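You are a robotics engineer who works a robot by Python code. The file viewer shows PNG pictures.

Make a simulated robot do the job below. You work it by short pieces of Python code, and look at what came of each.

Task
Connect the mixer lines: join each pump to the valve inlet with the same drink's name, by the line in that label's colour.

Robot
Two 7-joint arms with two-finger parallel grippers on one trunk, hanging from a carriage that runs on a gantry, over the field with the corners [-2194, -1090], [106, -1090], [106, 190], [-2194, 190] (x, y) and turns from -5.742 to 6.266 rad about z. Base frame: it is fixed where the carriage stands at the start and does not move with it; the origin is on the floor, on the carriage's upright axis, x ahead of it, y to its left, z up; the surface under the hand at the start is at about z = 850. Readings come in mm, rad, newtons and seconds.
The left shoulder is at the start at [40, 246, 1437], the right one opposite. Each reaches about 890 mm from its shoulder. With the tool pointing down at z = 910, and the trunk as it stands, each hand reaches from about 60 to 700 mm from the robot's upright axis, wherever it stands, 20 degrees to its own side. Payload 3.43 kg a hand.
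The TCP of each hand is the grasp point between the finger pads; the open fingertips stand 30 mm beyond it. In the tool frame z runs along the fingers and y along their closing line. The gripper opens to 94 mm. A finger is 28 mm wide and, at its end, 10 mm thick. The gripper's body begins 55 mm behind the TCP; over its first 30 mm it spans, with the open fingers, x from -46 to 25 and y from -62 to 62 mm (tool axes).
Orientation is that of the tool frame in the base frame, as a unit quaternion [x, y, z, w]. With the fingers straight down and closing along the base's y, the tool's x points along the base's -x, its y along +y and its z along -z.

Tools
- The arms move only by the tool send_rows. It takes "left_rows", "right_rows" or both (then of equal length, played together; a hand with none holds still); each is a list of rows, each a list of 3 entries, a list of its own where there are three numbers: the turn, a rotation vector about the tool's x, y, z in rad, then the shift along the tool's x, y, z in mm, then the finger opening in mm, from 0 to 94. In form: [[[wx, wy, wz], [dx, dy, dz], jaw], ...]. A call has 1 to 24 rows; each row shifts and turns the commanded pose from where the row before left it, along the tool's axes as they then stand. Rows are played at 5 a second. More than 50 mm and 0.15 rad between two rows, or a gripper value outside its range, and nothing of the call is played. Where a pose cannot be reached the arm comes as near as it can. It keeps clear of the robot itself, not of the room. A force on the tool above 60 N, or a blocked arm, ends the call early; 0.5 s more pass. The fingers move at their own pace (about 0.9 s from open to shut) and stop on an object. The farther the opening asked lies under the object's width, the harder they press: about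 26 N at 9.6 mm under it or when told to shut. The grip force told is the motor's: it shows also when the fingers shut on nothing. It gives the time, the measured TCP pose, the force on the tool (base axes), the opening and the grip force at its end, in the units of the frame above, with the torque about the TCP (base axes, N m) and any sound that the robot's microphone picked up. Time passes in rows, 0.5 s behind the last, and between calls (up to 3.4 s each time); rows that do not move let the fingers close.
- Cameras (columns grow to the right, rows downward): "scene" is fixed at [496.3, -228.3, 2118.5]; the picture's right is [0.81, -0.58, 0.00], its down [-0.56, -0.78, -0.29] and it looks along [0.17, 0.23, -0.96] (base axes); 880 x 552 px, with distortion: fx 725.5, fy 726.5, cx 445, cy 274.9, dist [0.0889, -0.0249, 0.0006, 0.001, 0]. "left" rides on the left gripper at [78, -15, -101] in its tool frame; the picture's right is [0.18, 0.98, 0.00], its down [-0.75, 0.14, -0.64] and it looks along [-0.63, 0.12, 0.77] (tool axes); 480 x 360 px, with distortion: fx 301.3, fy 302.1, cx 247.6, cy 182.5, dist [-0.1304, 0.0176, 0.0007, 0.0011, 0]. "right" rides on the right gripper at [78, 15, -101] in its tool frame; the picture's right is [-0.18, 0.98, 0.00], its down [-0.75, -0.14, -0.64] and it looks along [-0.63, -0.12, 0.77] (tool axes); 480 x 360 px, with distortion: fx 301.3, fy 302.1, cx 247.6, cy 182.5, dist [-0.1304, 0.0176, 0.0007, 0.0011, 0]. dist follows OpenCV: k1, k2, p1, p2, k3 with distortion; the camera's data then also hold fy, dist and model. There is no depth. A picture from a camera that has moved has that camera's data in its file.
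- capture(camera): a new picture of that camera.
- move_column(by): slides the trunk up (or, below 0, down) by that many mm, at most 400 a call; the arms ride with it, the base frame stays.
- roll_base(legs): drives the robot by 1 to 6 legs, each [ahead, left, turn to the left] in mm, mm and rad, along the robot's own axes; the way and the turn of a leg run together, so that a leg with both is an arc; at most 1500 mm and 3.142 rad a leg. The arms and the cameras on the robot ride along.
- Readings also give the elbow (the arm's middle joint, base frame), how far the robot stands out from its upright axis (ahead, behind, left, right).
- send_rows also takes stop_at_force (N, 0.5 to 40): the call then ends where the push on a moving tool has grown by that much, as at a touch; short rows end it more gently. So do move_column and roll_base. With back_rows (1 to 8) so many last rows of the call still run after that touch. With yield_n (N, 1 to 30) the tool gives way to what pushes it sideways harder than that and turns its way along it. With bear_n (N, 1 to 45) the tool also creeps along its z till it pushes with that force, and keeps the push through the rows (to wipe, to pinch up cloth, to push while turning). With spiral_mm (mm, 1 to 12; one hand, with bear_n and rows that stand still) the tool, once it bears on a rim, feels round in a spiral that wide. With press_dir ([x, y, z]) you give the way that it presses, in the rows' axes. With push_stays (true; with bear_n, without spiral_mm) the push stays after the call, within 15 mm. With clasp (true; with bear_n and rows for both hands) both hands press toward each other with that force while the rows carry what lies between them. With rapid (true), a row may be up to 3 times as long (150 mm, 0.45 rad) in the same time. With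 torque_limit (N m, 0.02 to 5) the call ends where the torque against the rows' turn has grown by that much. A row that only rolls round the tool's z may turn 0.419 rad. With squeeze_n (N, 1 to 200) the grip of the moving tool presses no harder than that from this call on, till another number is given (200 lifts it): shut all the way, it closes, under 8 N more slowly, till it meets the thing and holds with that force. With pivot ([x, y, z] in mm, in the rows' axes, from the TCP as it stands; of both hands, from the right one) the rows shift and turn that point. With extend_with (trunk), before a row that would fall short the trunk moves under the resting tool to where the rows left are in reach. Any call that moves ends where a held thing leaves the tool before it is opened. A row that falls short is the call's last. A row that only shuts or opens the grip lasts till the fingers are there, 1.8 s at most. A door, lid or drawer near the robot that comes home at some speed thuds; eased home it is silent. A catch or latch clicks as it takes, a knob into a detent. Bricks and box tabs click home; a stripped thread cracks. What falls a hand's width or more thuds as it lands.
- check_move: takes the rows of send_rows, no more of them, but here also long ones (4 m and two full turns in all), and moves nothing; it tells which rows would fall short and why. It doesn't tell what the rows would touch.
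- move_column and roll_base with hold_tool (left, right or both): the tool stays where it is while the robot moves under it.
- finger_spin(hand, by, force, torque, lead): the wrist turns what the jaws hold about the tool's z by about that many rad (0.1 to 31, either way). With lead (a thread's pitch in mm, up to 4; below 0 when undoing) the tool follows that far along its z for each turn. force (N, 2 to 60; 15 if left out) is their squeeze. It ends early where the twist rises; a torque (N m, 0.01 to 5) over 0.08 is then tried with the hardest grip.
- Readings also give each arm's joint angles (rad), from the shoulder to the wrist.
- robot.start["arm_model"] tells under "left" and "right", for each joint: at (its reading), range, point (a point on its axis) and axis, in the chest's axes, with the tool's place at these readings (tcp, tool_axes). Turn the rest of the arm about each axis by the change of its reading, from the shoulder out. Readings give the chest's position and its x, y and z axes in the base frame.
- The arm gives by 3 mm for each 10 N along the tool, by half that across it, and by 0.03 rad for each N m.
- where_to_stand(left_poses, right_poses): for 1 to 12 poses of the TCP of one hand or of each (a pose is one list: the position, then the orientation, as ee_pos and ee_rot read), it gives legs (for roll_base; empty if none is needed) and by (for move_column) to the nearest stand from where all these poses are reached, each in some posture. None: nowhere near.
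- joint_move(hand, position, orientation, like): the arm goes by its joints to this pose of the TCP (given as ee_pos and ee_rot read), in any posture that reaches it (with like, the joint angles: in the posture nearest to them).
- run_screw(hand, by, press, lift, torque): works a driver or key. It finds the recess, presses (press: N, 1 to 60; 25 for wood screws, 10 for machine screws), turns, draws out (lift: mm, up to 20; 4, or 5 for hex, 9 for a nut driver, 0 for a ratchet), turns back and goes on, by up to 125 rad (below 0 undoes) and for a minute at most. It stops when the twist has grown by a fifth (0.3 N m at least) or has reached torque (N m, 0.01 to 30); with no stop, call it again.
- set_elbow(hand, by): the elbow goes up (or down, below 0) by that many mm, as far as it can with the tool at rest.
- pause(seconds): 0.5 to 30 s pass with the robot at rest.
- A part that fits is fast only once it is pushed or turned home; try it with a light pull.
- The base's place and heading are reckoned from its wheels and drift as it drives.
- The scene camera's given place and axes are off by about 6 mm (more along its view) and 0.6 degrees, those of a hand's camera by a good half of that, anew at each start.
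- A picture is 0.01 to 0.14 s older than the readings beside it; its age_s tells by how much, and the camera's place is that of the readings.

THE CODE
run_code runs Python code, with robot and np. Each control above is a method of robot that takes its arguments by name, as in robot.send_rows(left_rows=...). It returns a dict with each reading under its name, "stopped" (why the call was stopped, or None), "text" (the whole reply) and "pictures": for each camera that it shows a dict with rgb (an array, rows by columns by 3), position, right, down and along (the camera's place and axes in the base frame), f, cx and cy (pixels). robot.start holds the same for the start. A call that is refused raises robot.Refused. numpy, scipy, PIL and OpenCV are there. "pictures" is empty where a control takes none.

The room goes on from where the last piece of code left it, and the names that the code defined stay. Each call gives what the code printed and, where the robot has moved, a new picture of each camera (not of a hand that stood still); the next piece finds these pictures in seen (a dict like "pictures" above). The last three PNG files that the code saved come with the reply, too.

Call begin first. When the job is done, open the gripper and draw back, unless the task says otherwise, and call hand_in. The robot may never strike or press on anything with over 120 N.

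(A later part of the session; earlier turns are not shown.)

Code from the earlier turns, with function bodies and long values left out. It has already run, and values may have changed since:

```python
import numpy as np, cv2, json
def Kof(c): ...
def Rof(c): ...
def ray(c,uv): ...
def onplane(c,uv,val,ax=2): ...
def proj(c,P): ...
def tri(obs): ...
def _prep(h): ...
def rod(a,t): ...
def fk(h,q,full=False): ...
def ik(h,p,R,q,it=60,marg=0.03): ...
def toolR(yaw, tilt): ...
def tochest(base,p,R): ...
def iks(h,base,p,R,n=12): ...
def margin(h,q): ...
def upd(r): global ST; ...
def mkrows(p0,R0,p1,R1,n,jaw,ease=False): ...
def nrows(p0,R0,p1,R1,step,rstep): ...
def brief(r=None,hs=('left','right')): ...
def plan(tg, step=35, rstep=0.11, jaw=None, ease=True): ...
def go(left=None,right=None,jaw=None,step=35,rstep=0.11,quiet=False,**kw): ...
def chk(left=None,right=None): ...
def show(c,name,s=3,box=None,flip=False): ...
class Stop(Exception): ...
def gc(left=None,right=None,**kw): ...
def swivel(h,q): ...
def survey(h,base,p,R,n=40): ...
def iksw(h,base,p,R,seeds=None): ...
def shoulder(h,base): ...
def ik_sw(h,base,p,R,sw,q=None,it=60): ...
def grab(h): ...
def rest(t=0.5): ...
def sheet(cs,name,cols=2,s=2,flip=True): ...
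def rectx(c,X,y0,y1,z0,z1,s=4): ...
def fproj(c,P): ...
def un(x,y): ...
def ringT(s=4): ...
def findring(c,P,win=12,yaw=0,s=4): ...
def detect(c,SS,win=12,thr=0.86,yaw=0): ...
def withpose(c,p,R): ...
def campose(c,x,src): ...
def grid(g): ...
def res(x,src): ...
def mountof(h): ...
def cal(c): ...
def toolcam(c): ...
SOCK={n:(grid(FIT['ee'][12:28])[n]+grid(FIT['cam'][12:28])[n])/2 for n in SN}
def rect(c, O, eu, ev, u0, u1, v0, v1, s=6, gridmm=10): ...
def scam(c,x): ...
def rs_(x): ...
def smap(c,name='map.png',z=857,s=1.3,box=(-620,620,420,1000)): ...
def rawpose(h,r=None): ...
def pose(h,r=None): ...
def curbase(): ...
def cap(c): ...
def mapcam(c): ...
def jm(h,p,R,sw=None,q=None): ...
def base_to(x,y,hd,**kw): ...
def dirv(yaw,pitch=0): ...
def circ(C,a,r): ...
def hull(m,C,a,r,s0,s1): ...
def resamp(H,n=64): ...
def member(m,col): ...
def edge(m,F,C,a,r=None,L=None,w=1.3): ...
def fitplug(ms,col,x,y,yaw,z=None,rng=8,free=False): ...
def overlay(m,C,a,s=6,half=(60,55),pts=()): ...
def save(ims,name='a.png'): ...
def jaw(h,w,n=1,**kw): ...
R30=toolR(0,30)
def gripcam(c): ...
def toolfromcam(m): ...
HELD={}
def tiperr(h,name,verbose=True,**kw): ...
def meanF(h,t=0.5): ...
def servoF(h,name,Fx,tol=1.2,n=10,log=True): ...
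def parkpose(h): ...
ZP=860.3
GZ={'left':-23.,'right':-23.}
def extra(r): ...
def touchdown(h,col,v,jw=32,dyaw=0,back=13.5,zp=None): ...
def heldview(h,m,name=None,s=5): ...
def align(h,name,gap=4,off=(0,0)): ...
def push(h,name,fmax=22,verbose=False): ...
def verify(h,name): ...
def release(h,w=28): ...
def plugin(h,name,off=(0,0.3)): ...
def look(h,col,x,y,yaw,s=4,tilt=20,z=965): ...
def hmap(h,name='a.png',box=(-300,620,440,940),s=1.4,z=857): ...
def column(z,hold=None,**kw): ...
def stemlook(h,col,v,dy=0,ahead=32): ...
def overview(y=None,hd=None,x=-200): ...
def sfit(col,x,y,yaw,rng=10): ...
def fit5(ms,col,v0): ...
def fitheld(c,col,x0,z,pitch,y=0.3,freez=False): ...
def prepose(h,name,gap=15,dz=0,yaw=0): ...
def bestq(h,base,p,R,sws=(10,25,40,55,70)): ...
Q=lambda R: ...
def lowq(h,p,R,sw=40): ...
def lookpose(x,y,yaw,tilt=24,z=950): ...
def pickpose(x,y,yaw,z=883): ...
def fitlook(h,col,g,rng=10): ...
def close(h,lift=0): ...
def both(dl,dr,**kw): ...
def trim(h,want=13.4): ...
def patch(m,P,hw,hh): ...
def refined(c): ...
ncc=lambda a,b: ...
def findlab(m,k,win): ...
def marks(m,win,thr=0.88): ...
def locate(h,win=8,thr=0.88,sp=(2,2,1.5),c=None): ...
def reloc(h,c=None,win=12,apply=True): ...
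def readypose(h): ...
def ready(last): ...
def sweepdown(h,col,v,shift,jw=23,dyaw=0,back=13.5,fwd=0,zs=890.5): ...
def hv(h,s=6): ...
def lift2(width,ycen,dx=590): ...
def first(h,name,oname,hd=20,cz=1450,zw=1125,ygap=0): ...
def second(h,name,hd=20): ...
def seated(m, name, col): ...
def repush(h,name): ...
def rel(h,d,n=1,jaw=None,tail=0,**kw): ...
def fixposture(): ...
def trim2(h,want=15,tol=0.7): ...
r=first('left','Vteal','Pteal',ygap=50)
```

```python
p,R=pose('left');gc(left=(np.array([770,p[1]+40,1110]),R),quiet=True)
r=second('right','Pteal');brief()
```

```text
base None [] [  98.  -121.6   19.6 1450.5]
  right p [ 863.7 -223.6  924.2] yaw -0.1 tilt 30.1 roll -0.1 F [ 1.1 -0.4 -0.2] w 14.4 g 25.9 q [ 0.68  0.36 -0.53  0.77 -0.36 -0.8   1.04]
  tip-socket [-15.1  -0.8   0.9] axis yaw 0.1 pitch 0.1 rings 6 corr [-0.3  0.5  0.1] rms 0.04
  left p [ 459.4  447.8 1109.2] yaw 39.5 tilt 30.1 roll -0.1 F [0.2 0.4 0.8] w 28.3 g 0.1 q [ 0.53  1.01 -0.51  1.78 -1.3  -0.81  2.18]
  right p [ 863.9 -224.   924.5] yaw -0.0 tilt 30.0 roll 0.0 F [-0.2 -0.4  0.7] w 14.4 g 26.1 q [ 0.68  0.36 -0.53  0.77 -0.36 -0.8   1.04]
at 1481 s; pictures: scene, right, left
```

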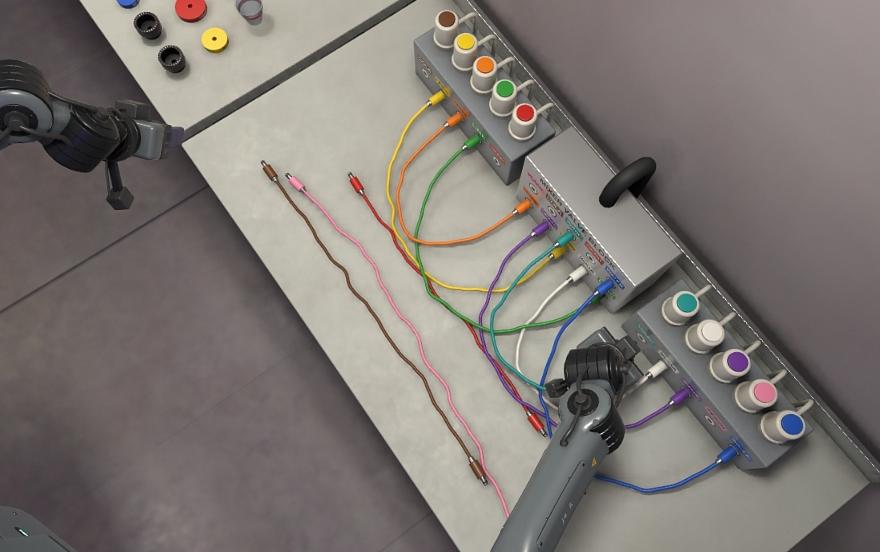

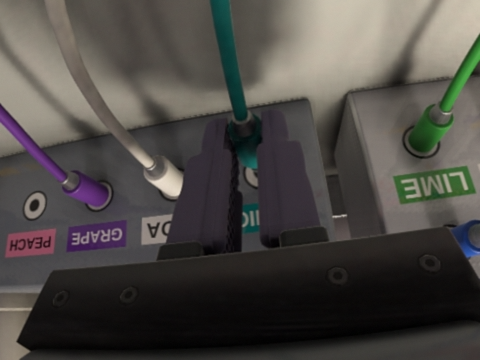

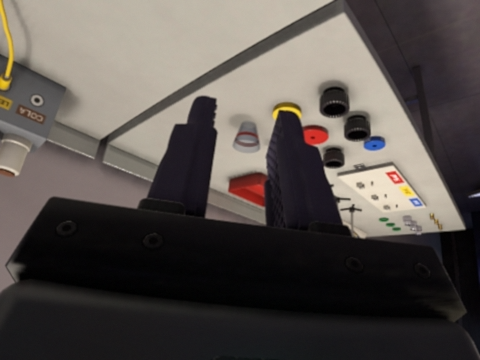

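```python
ok=plugin('right','Pteal',off=(0,0.4))
```

```text
aligned [-3.2 -0.1 -0. ] rings 6
  stopped:  ['heard: snap']
  depth/force -0.0/0 1.2/3 3.6/2 5.2/4 5.9/5 6.9/8 7.0/12 6.9/8 7.3/13 8.5/15 10.6/11 11.8/13 12.1/16 snap True e [12.1 -0.  -0.7] F [-16.27  -0.55   2.9 ]
  pull F [ 4.39 -0.01  0.8 ] e [11.6  0.1  1.2]
Pteal OK 14
at 1522 s; pictures: scene, right, a.png
```

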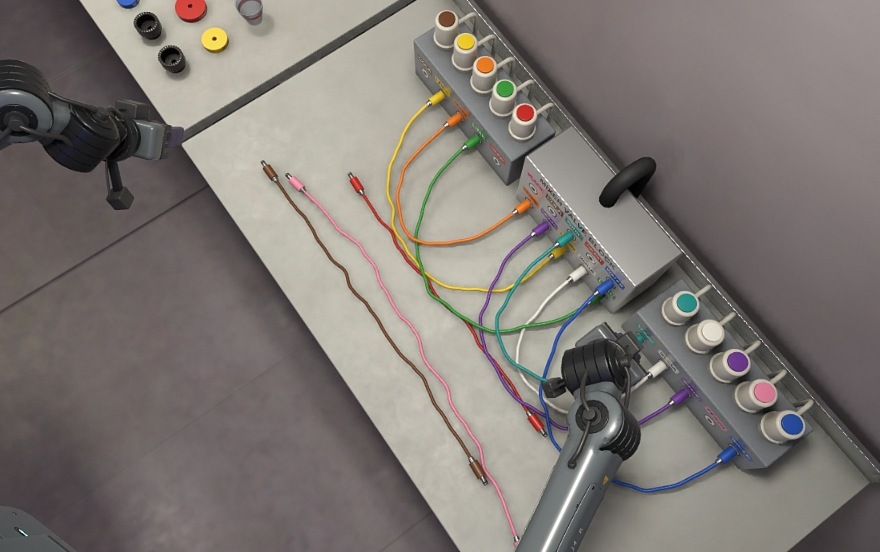

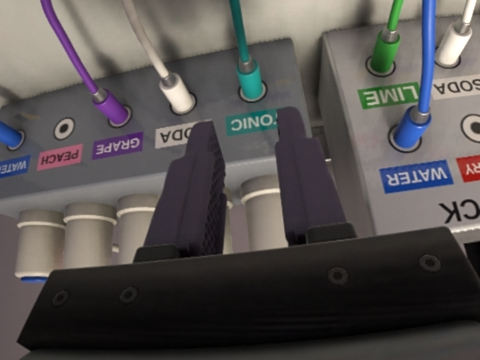

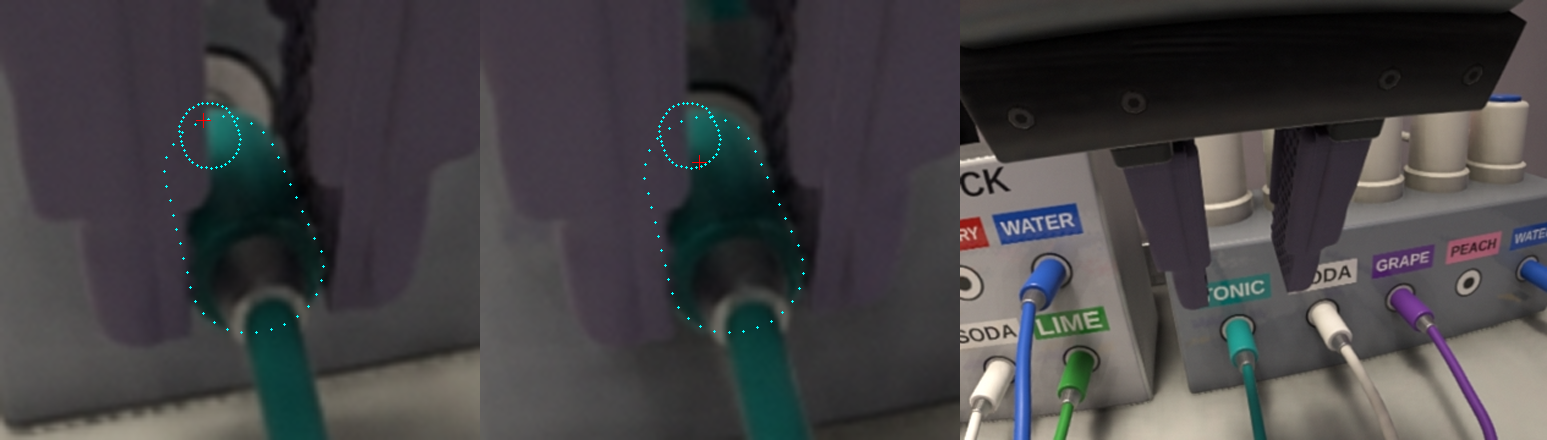

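```python
ready('right'); overview(0,0); fixposture(); brief()
```

```text
column None [] [99.0, -121.1, 1581.4]
left swivel 64 [ 0.53  0.69 -0.72  1.61 -1.07 -1.16  2.24]
right swivel 39 [ 0.23  0.48 -0.33  1.68 -0.62 -1.35  1.51]
base None [] [-203.6   -3.6   -0.8 1581. ]
left [ 0.29  0.54 -0.4   1.66 -0.82 -1.31  1.76] True 0.64
None []
  left p [ 340.7  289.2 1131.7] yaw 29.1 tilt 30.1 roll 0.2 F [0.8 0.7 0. ] w 28.3 g 0.0 q [ 0.28  0.53 -0.38  1.66 -0.79 -1.32  1.71]
  swivel 44 [-47.9, 399.3, 1304.0]
  left p [ 340.7  289.2 1131.7] yaw 29.1 tilt 30.1 roll 0.2 F [0.8 0.7 0. ] w 28.3 g 0.0 q [ 0.28  0.53 -0.38  1.66 -0.79 -1.32  1.71]
  right p [ 331.1 -311.5 1131.8] yaw -31.0 tilt 30.0 roll -0.1 F [ 0.5 -0.2  1.1] w 28.3 g 0.0 q [ 0.23  0.48 -0.33  1.68 -0.62 -1.35  1.51]
at 1532 s; pictures: scene, right, left, map.png
```

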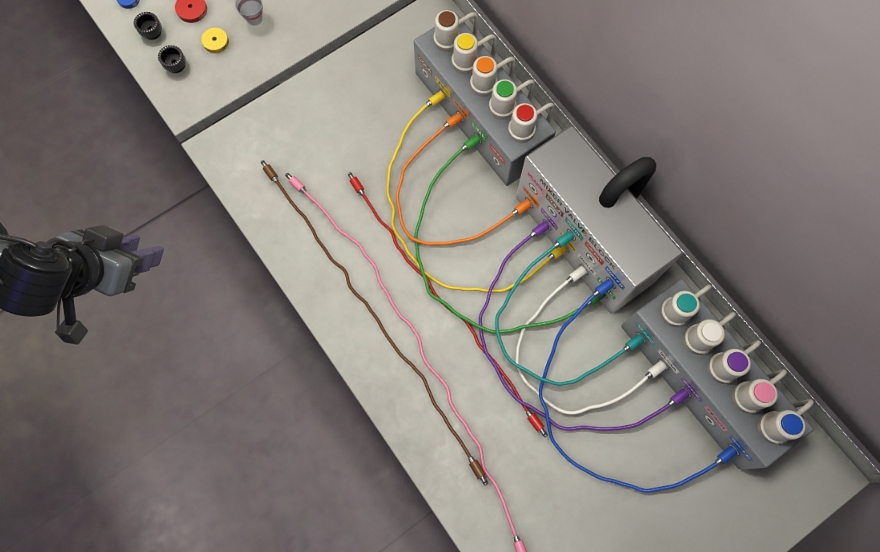

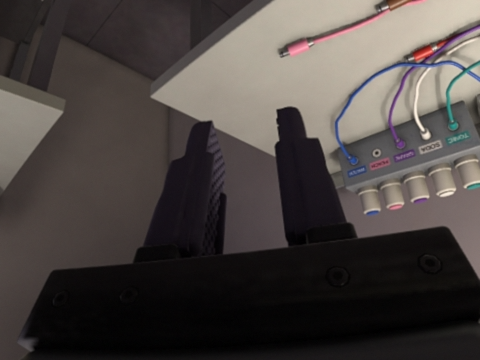

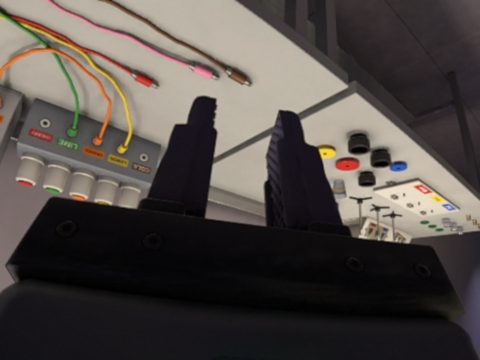

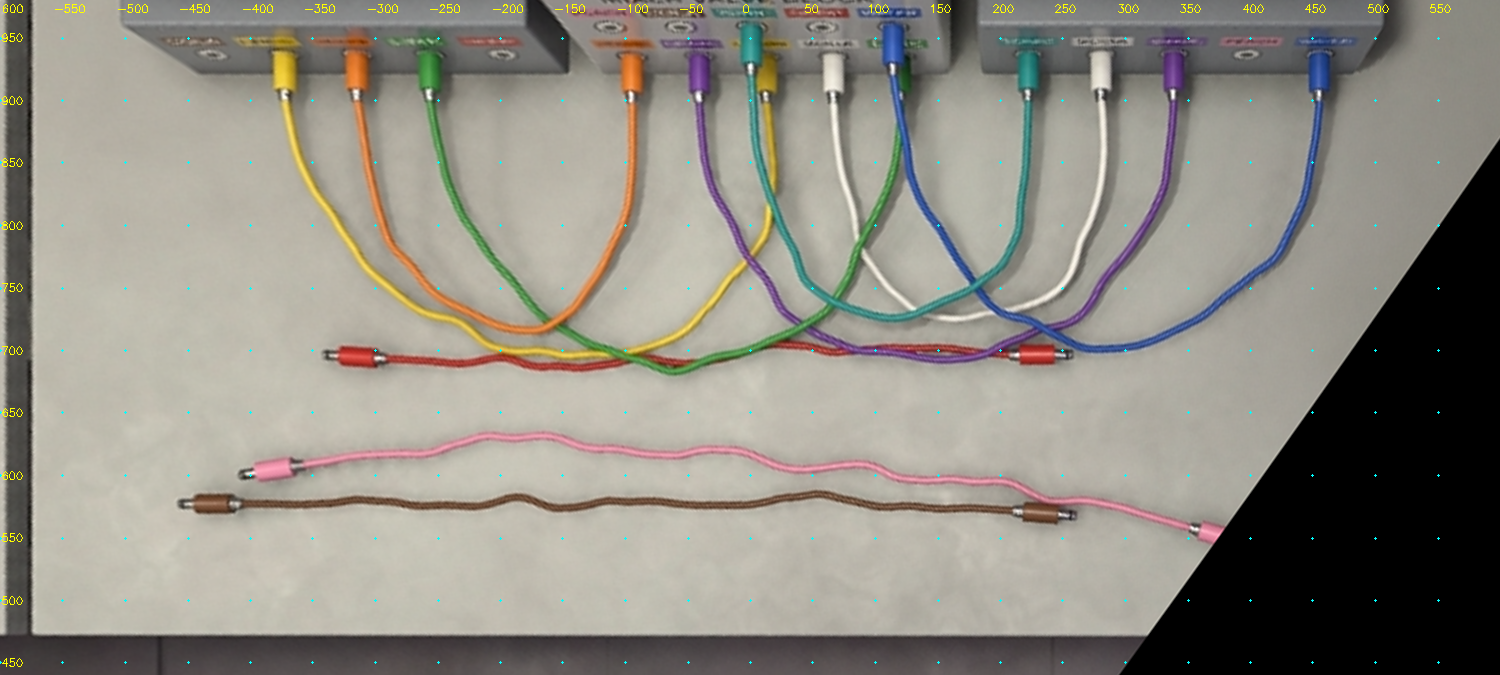

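```python
base_to(100,42,0); column(1420)
gc(left=lookpose(696,313,90),right=lookpose(696,-229,-90),jaw=60);rest()
vl,i1=fitlook('left','red',(696,313,88))
vr,i2=fitlook('right','red',(696,-229,-90))
save([i1,i2]);brief()
```

```text
base None [] [ 102.8   42.5   -0.3 1580.7]
column None [] [103.3, 41.9, 1419.9]
  left p [694.3 274.9 950.2] yaw 89.9 tilt 23.9 roll -0.1 F [-0.1  0.6  0.6] w 60.4 g 0.1 q [ 0.59  0.14 -0.46  1.08 -0.25 -1.71  2.12]
  right p [ 695.6 -193.7  949. ] yaw -89.9 tilt 24.0 roll -0.4 F [0.3 0.6 0.7] w 60.5 g 0.0 q [ 0.6   0.14 -0.51  1.07 -0.08 -1.71  1.98]
  left plug [693.2 313.3  86.3] 0.36
  right plug [ 696.1 -229.9  -90.1] 0.46
  left p [694.1 275.3 950.1] yaw 89.9 tilt 23.9 roll -0.1 F [0.  0.4 1.2] w 60.4 g 0.1 q [ 0.59  0.14 -0.46  1.08 -0.25 -1.71  2.12]
  right p [ 695.4 -193.6  949. ] yaw -89.8 tilt 24.0 roll -0.2 F [-1.   0.2  0.3] w 60.5 g 0.1 q [ 0.6   0.14 -0.51  1.07 -0.08 -1.71  1.98]
at 1540 s; pictures: scene, right, left, a.png
```

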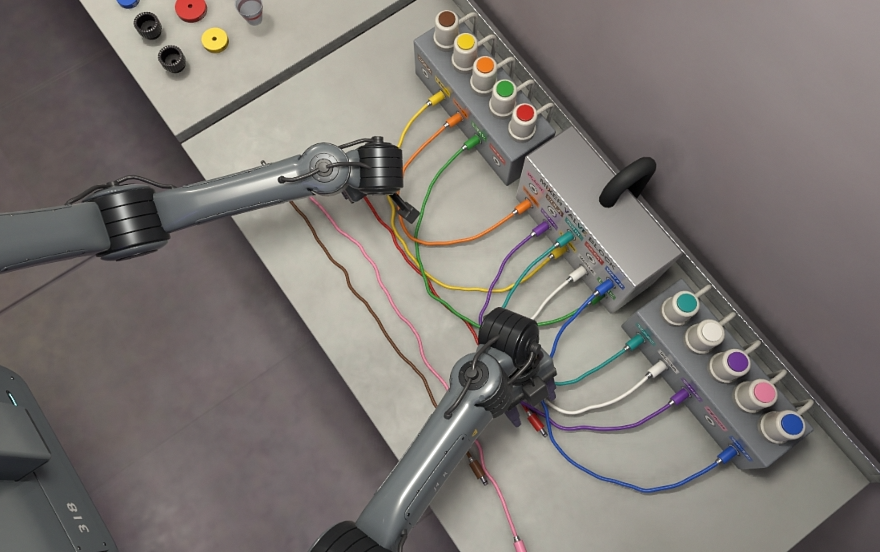

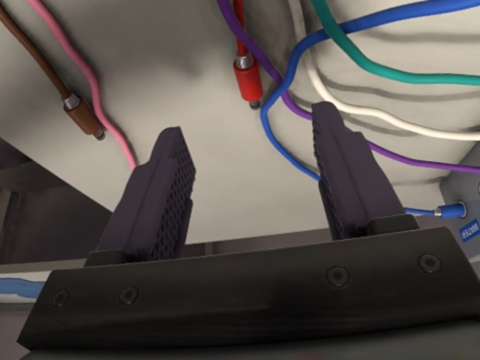

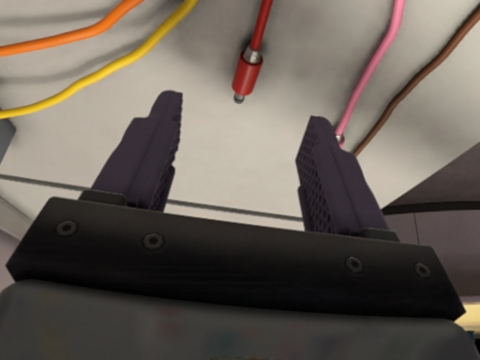

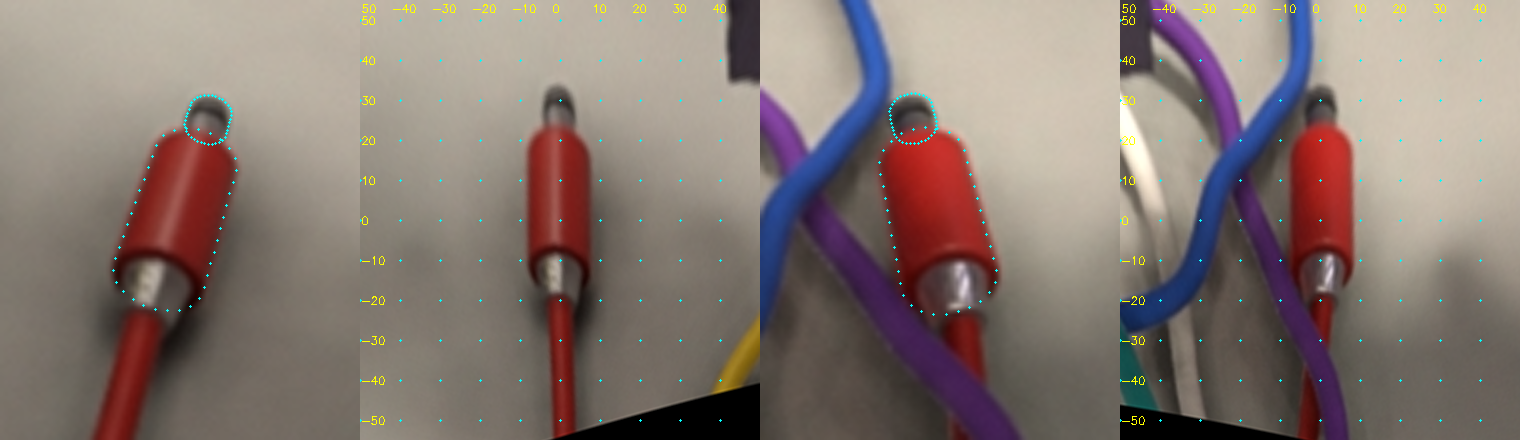

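```python
i1=touchdown('left','red',vl,jw=26,back=15)
h='right';v=vr;back=8
yaw=v[2];a=dirv(yaw);Rg=toolR(yaw,30);xy=np.array(v[:2])-back*a[:2]
gc(**{h:[(np.r_[xy,930],Rg),(np.r_[xy,905],Rg)]},jaw=20,step=20,quiet=True,stop_at_force=6);rest()
c=cap(h);w,s=fitplug(gripcam(c),'red',back,0,0,z=ZP-pose(h)[0][2],rng=4);print('  in hand frame',np.round(w,1),round(s,2))
G=pose(h)[1]@R30.T;d=G@np.r_[np.clip(0.5*(w[0]-back),-2,2),np.clip(w[1]-1.0,-4,4),0]
rel(h,np.r_[d[:2],0],2);r=rel(h,(0,0,890-pose(h)[0][2]),10,stop_at_force=2.5);brief(hs=(h,))
c=cap(h);w,s=fitplug(gripcam(c),'red',back,0,0,z=ZP-pose(h)[0][2],rng=4);print('  in hand frame',np.round(w,1),round(s,2))
save([i1,overlay(gripcam(c),np.array([w[0],w[1],ZP-pose(h)[0][2]]),dirv(w[2]),4,(60,55))])
```

```text
in hand frame [10.6  1.   0.1] 0.33
  stopped: stopped in row 11 (left hand): t []
  left p [693.9 298.8 883. ] yaw 86.5 tilt 29.9 roll 0.0 F [-1.1  0.9 -0.8] w 26.3 g 0.1 q [ 0.64  0.17 -0.66  0.84 -0.19 -1.51  2.14]
  at touch [12.7  1.1  0.2] 0.31
  in hand frame [ 7.3 -0.3  1.2] 0.35
  right p [ 693.5 -222.3  888. ] yaw -90.2 tilt 30.0 roll -0.1 F [-0.2  0.2  0.8] w 20.6 g 0.1 q [ 0.65  0.14 -0.65  0.81 -0.03 -1.54  2.02]
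  in hand frame [ 6.   2.2 -3.4] 0.35
at 1554 s; pictures: scene, right, left, a.png
```

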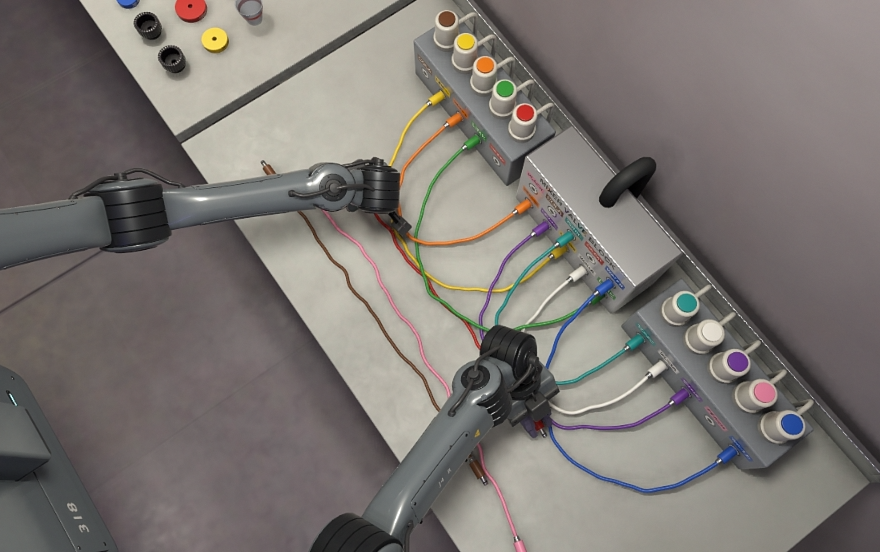

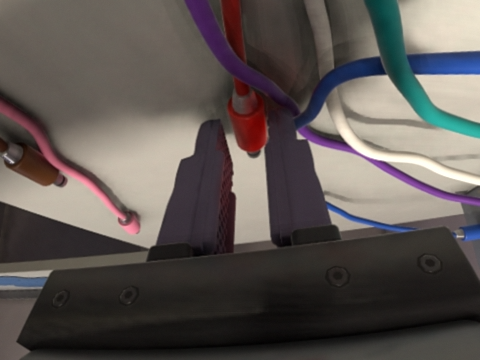

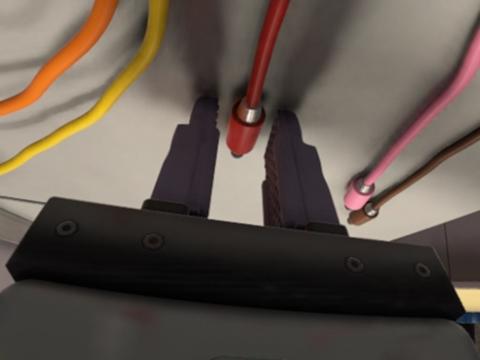

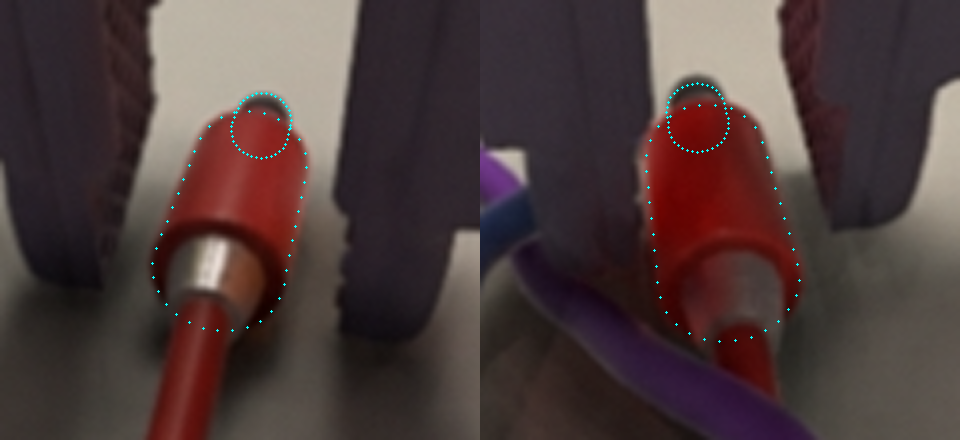

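```python
h='right';G=pose(h)[1]@R30.T
rel(h,np.r_[(G@[0,-28,0])[:2],0],12,stop_at_force=4)
c=cap(h);w,s=fitplug(gripcam(c),'red',6,1,0,z=ZP-pose(h)[0][2],rng=5);print('  in hand frame',np.round(w,1),round(s,2))
HELD[h]=dict(c=c,w=w,col='red')
save([overlay(gripcam(c),np.array([w[0],w[1],ZP-pose(h)[0][2]]),dirv(w[2]),4,(60,55))]);brief()
```

```text
in hand frame [ 9.4  1.1 -8.9] 0.26
  left p [693.9 298.9 883. ] yaw 86.4 tilt 29.9 roll -0.1 F [-0.3  0.2  0. ] w 26.3 g 0.0 q [ 0.64  0.17 -0.66  0.84 -0.19 -1.51  2.14]
  right p [ 666.5 -221.3  888.9] yaw -90.2 tilt 30.2 roll -0.1 F [-0.1  0.  -0.3] w 19.8 g 0.3 q [ 0.55  0.2  -0.65  1.   -0.01 -1.61  2.03]
at 1557 s; pictures: scene, right, a.png
```

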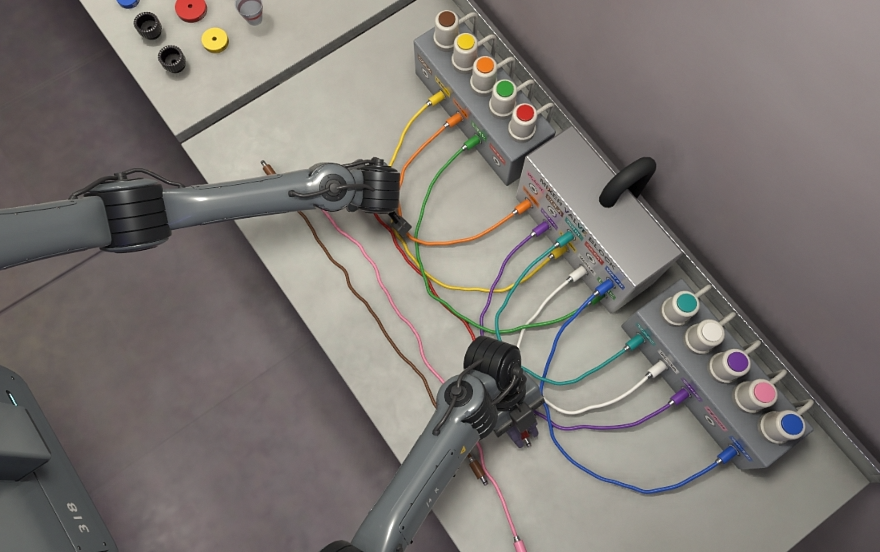

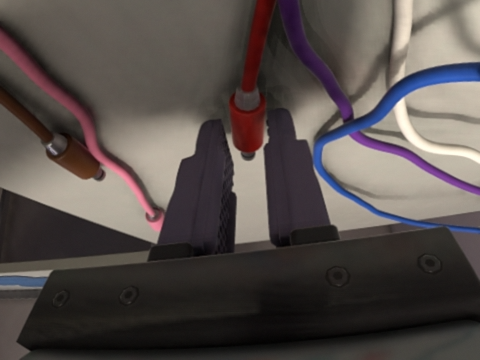

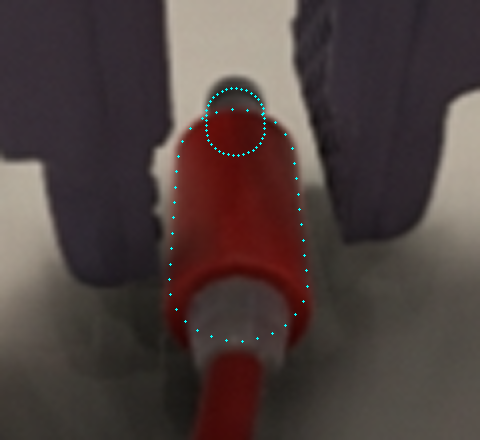

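```python
h='right'
w,s=fitplug(gripcam(c),'red',7,1,-13,z=ZP-pose(h)[0][2],rng=4);print(w,s)
p,R=pose(h);G=R@R30.T
pc=p+G@np.r_[w[0],w[1],0]
yaw=-90.2+w[2];a=dirv(yaw)
print(pc,yaw)
gc(right=(np.r_[pc[:2]-15*a[:2],888.5],toolR(yaw,30)),jaw=24,step=2,rstep=0.03,quiet=True,stop_at_force=4)
rel(h,(0,0,-9.6),12,stop_at_force=3)
c=cap(h);w,s=fitplug(gripcam(c),'red',15,0,0,z=GZ[h],rng=4);print('  at touch',np.round(w,1),round(s,2))
HELD[h]=dict(c=c,w=w,col='red')
i2=trim2('right',15,tol=0.9)
h='left';c=cap(h);w,s=fitplug(gripcam(c),'red',13,0,0,z=GZ[h],rng=4);print('  left',np.round(w,1),round(s,2));HELD[h]=dict(c=c,w=w,col='red')
i1=trim2('left',15,tol=0.9)
save([i1,i2]);brief()
```

```text
[ 9.37  1.15 -8.89] 0.2607669234275818
[ 667.61 -230.67  888.92] -99.08539404642673
  stopped: stopped in row 10 (right hand):  []
  at touch [18.  -1.6 -2.4] 0.3
  stopped: stopped in row 6 (right hand): t []
  trimmed right [15.5  0.  -1.7] 0.28
  left [12.3  1.7  0.3] 0.32
  stopped: stopped in row 5 (left hand): th []
  trimmed left [15.4 -0.1  0.2] 0.33
  left p [692.9 296.1 884.5] yaw 86.5 tilt 29.9 roll 0.0 F [-1.   0.1  0.2] w 26.3 g 0.3 q [ 0.64  0.17 -0.66  0.85 -0.19 -1.52  2.14]
  right p [ 668.3 -218.2  882.3] yaw -99.1 tilt 30.0 roll -0.0 F [-0.4 -0.3  0.5] w 23.6 g 0.0 q [ 0.6   0.13 -0.63  0.86  0.06 -1.62  2.09]
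at 1567 s; pictures: scene, right, left, a.png
```

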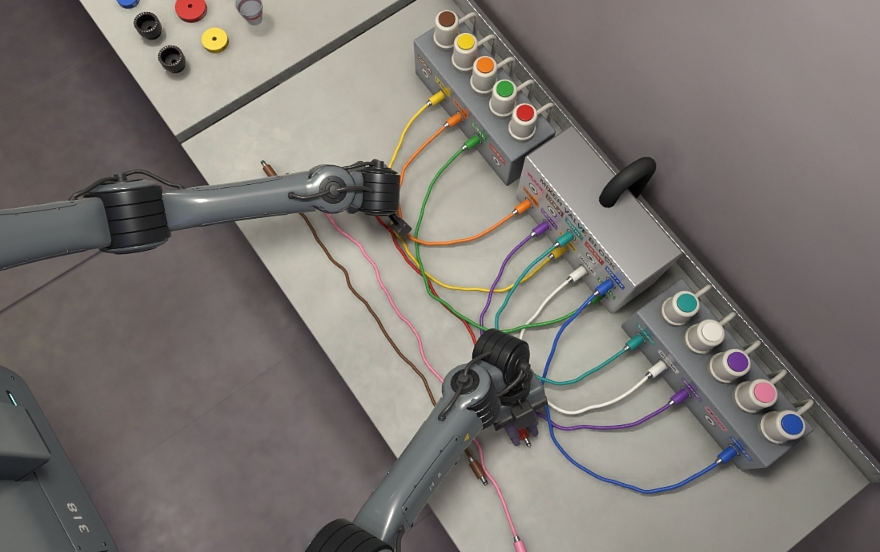

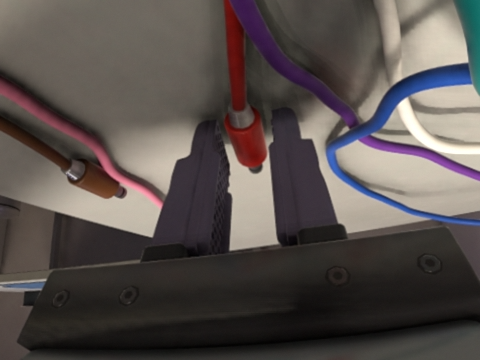

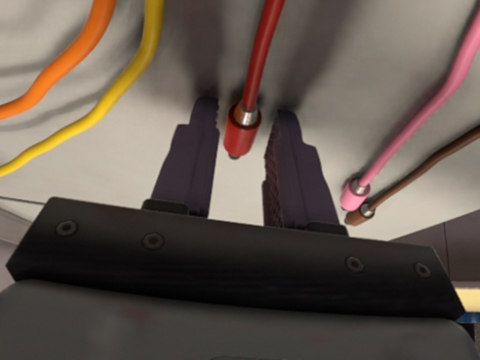

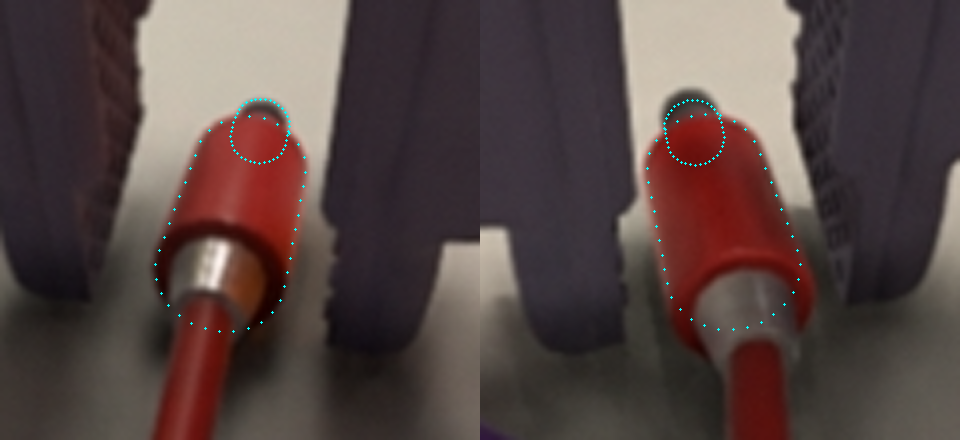

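```python
h='right';c=cap(h)
for z in (-23,-22,-21,-20,-19):
    v,s=fitheld(c,'red',13,z,10);print(z,np.round(v,1),round(s,3))
rel('left',(0,0,1.5),1);rel('left',(0,0,-6.4),8,stop_at_force=3);brief(hs=('left',))
c=cap('left');w,s=fitplug(gripcam(c),'red',15,0,0,z=GZ['left'],rng=2);print('  left',np.round(w,1),round(s,2));HELD['left']['w']=w
close('left');close('right')
save([hv('left'),hv('right')])
both([-22,3,4],[-12,-3,4],step=4,stop_at_force=4,quiet=True);brief()
both([-25,2,6],[-25,-1,6],step=4,stop_at_force=4,quiet=True);brief()
```

```text
-23 [10.7  0.2  0.2 11.4] 0.342
-22 [ 9.1  0.4 -0.2  9.2] 0.349
-21 [ 18.8   0.3  -4.4 -15.8] 0.347
-20 [ 17.    0.5  -4.7 -16.8] 0.343
-19 [ 15.    0.7  -4.8 -17.3] 0.338
  stopped: stopped in row 6 (left hand): th []
  left p [692.7 296.  883.1] yaw 86.5 tilt 29.9 roll 0.0 F [0.4 1.2 0.6] w 26.3 g 0.0 q [ 0.64  0.16 -0.66  0.85 -0.18 -1.51  2.13]
  left [14.9  1.2  0.2] 0.33
  left width 14.6 grip 25.8
  right width 14.9 grip 26.0
  left p [670.  298.8 888.4] yaw 86.5 tilt 29.8 roll -0.1 F [-0.2 -0.4 -0.7] w 14.6 g 26.2 q [ 0.56  0.21 -0.64  1.01 -0.19 -1.58  2.14]
  right p [ 655.4 -220.6  886.9] yaw -99.1 tilt 30.0 roll -0.0 F [-0.1  0.8 -0.9] w 14.9 g 26.2 q [ 0.55  0.17 -0.63  0.97  0.07 -1.66  2.08]
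  left p [643.6 301.7 892.6] yaw 86.5 tilt 29.8 roll -0.1 F [ 0.8 -2.2  0.7] w 14.6 g 26.0 q [ 0.47  0.26 -0.62  1.17 -0.19 -1.65  2.14]
  right p [ 630.4 -220.7  894. ] yaw -99.1 tilt 30.0 roll -0.0 F [-0.3  1.6 -0.2] w 14.9 g 26.0 q [ 0.47  0.22 -0.63  1.13  0.08 -1.73  2.08]
at 1575 s; pictures: scene, right, left, a.png
```

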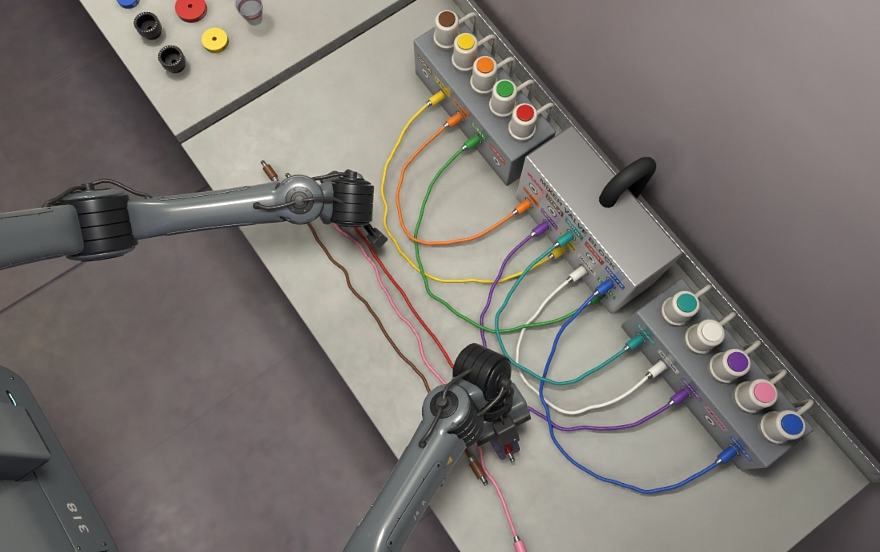

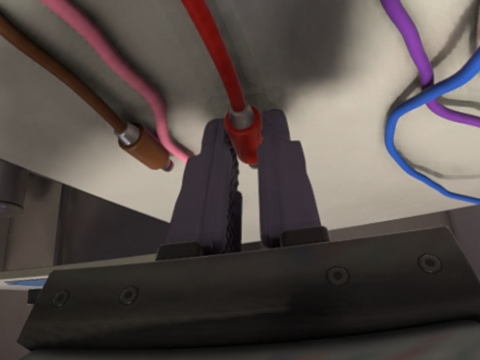

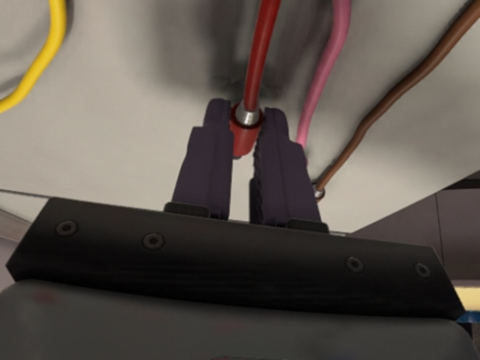

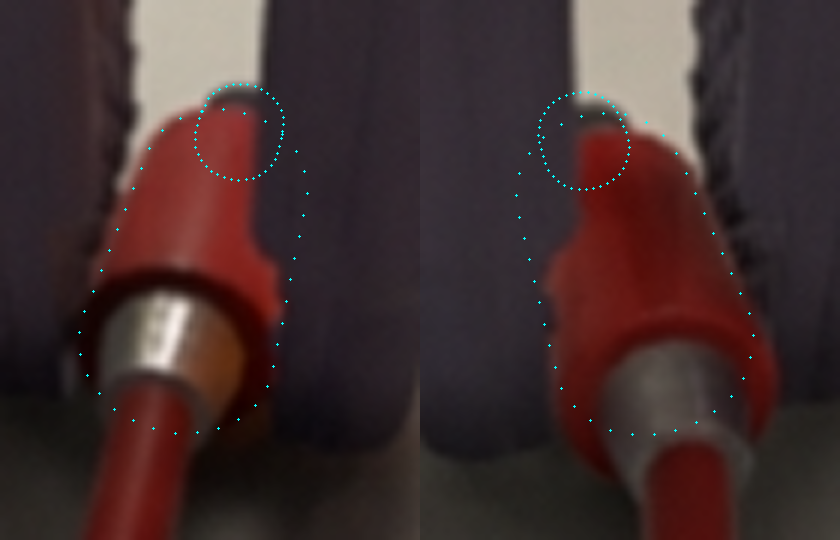

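```python
both([12,-2,-5],[20,1,-4],step=4,stop_at_force=4,quiet=True)
gc(right=(pose('right')[0],toolR(-93,30)),quiet=True,rstep=0.04)
h='right'
rel(h,(0,0,-9.6),12,stop_at_force=3)
jaw(h,22,4);rest()
c=cap(h)
for z in (-23,-22):
    v,s=fitheld(c,'red',11,z,3);print(z,np.round(v,1),round(s,3))
w,s=fitplug(gripcam(c),'red',11,0,0,z=GZ[h],rng=4);print(w,s)
HELD[h]=dict(c=c,w=w,col='red')
save([overlay(gripcam(c),np.array([w[0],w[1],GZ[h]]),dirv(w[2]),4,(60,55))]);brief()
```

```text
stopped: stopped in row 10 (right hand):  []
-23 [6.8 3.6 0.1 0.4] 0.292
-22 [ 13.8   3.1 -10.4 -30.5] 0.23
[ 6.74  3.55 -0.01] 0.2916698455810547
  left p [657.1 298.5 887.6] yaw 86.5 tilt 29.9 roll 0.0 F [ 0.1  0.3 -0.5] w 14.6 g 25.8 q [ 0.52  0.23 -0.64  1.08 -0.18 -1.61  2.14]
  right p [ 650.9 -221.   882.7] yaw -93.2 tilt 29.8 roll 0.0 F [ 0.1  0.2 -0.2] w 21.6 g 0.1 q [ 0.52  0.2  -0.65  1.03  0.05 -1.63  2.03]
at 1582 s; pictures: scene, right, left, a.png
```

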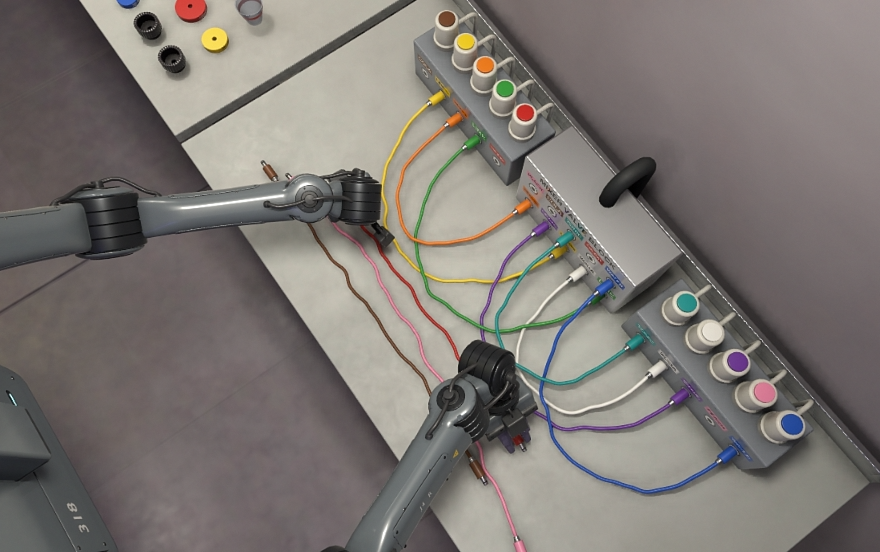

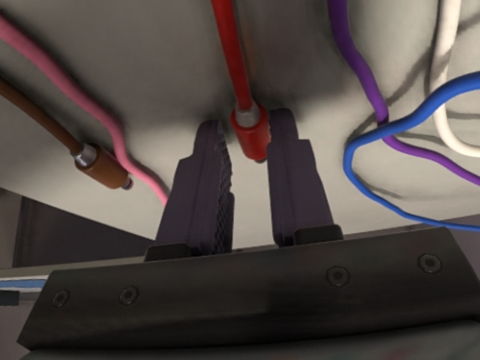

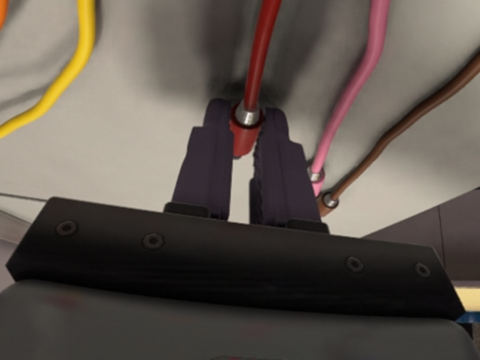

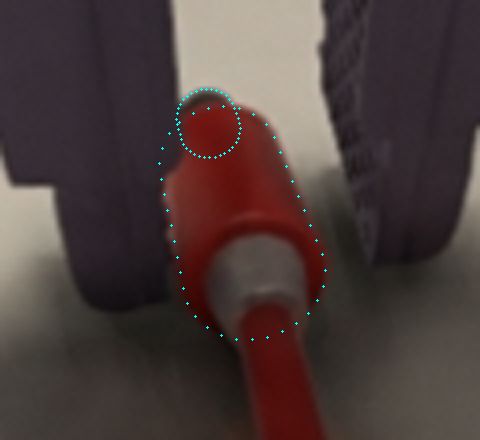

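```python
i2=trim2('right',15,tol=0.8)
i2=trim2('right',15,tol=0.9)
c=HELD['right']['c'];print(fitheld(c,'red',15,-23,2))
save([i2]);brief()
```

```text
stopped: stopped in row 4 (right hand): t []
  trimmed right [14.8  1.3 -0.5] 0.33
(array([14.64,  1.33, -0.43,  0.85]), np.float64(0.3270285129547119))
  left p [657.1 298.6 887.6] yaw 86.5 tilt 29.9 roll 0.0 F [0.8 0.1 0.7] w 14.6 g 25.7 q [ 0.52  0.23 -0.64  1.08 -0.18 -1.61  2.14]
  right p [ 654.7 -211.8  883.3] yaw -93.0 tilt 29.8 roll -0.0 F [-0.3 -0.4  0.6] w 21.6 g 0.0 q [ 0.54  0.18 -0.66  1.    0.06 -1.63  2.03]
at 1585 s; pictures: scene, right, a.png
```

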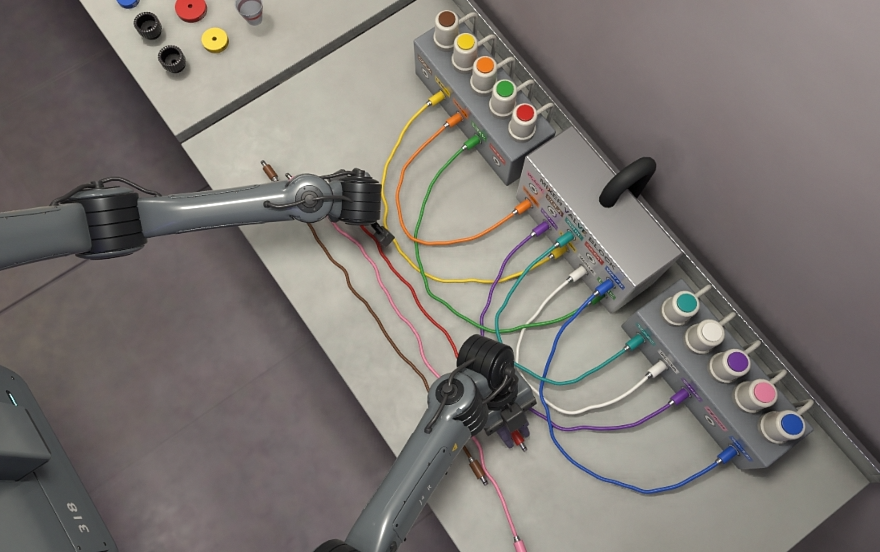

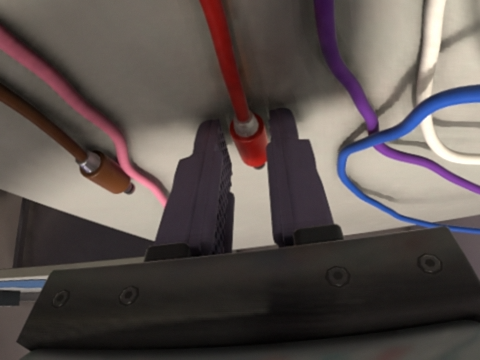

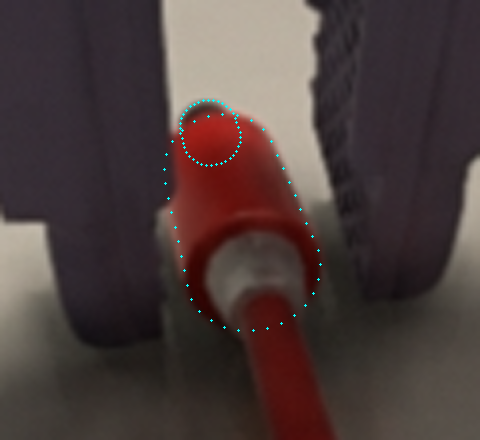

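```python
close('right')
save([hv('left'),hv('right')])
lift2(280,55);brief()
```

```text
right width 14.6 grip 26.3
column None [] [103.7, 41.1, 1618.0]
  left p [ 694.1  181.5 1118.2] yaw 2.9 tilt 29.7 roll -0.2 F [ 0.4 -0.1  0.3] w 14.6 g 25.7 q [ 0.61  0.43 -0.95  1.35 -0.59 -0.99  1.53]
  right p [ 692.1  -97.8 1120.7] yaw -2.6 tilt 30.0 roll -0.1 F [-0.4 -0.3 -0.8] w 14.6 g 25.9 q [ 0.54  0.38 -0.83  1.36 -0.51 -1.05  1.35]
base None [] [  99.6   54.8   -0.3 1620.2]
  left p [ 687.8  193.8 1117.4] yaw 2.9 tilt 29.7 roll -0.2 F [-0.5  0.5  0.5] w 14.6 g 25.6 q [ 0.61  0.43 -0.94  1.36 -0.6  -1.    1.54]
  right p [ 687.2  -86.6 1121.7] yaw -2.8 tilt 30.0 roll -0.2 F [-0.2 -0.6  0.1] w 14.6 g 26.1 q [ 0.54  0.38 -0.83  1.36 -0.51 -1.05  1.35]
at 1609 s; pictures: scene, right, left, a.png
```

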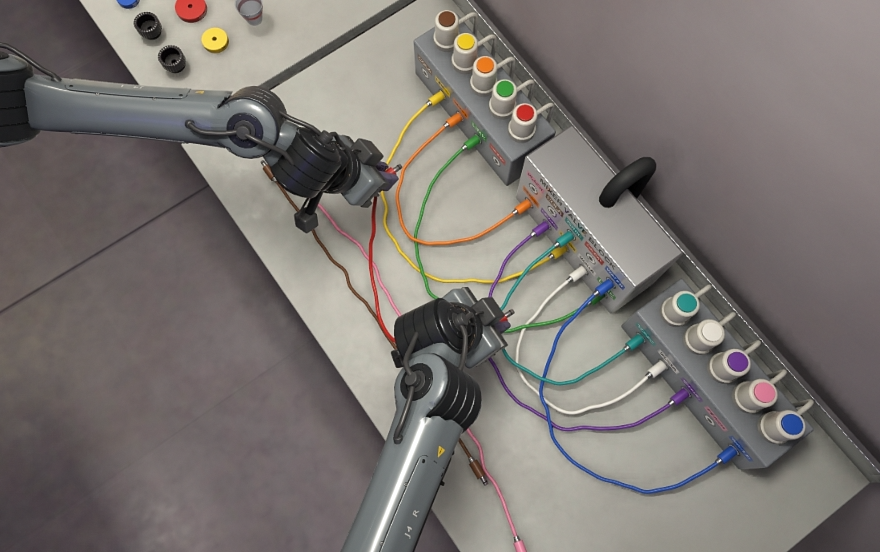

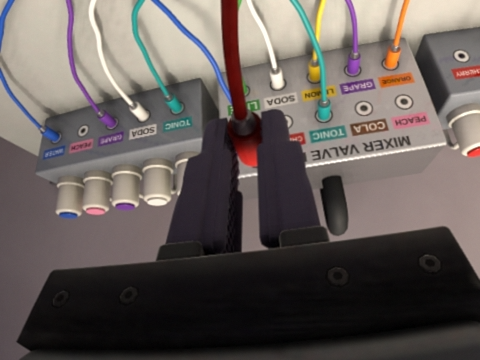

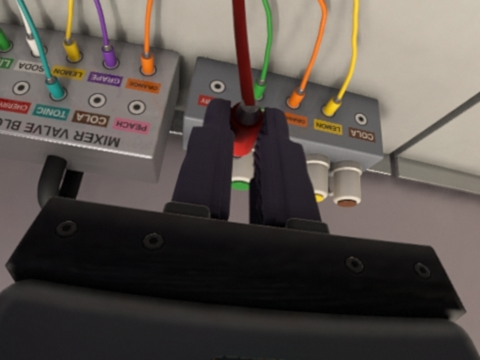

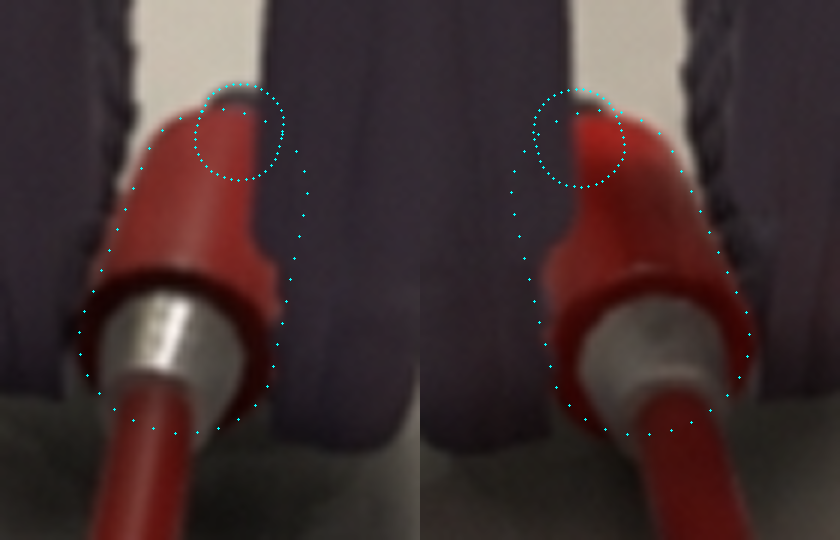

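```python
r=first('left','Pred','Vred',ygap=0);brief()
```

```text
column None [] [98.7, 54.8, 1450.8]
base None [] [  98.8   54.8  -20.7 1450.7]
  left p [865.  183.2 922.6] yaw -0.0 tilt 29.9 roll 0.0 F [-0.2  0.2 -0.6] w 14.6 g 26.3 q [ 0.71  0.49 -0.7   0.79 -0.49 -0.7   1.29]
  tip-socket [-14.3   1.   -1.4] axis yaw 0.1 pitch -0.0 rings 3 corr [-0.5 -0.1  0.1] rms 0.04
  left p [865.  183.2 922.4] yaw -0.0 tilt 29.9 roll 0.0 F [0.3 0.1 0. ] w 14.6 g 26.1 q [ 0.71  0.49 -0.7   0.79 -0.49 -0.7   1.29]
  right p [ 744.2  -77.5 1125.1] yaw -0.6 tilt 29.9 roll -0.1 F [-0.1  0.1 -1. ] w 14.6 g 25.9 q [ 0.94 -0.15 -0.73  0.96 -0.81 -1.14  1.21]
at 1621 s; pictures: scene, right, left
```

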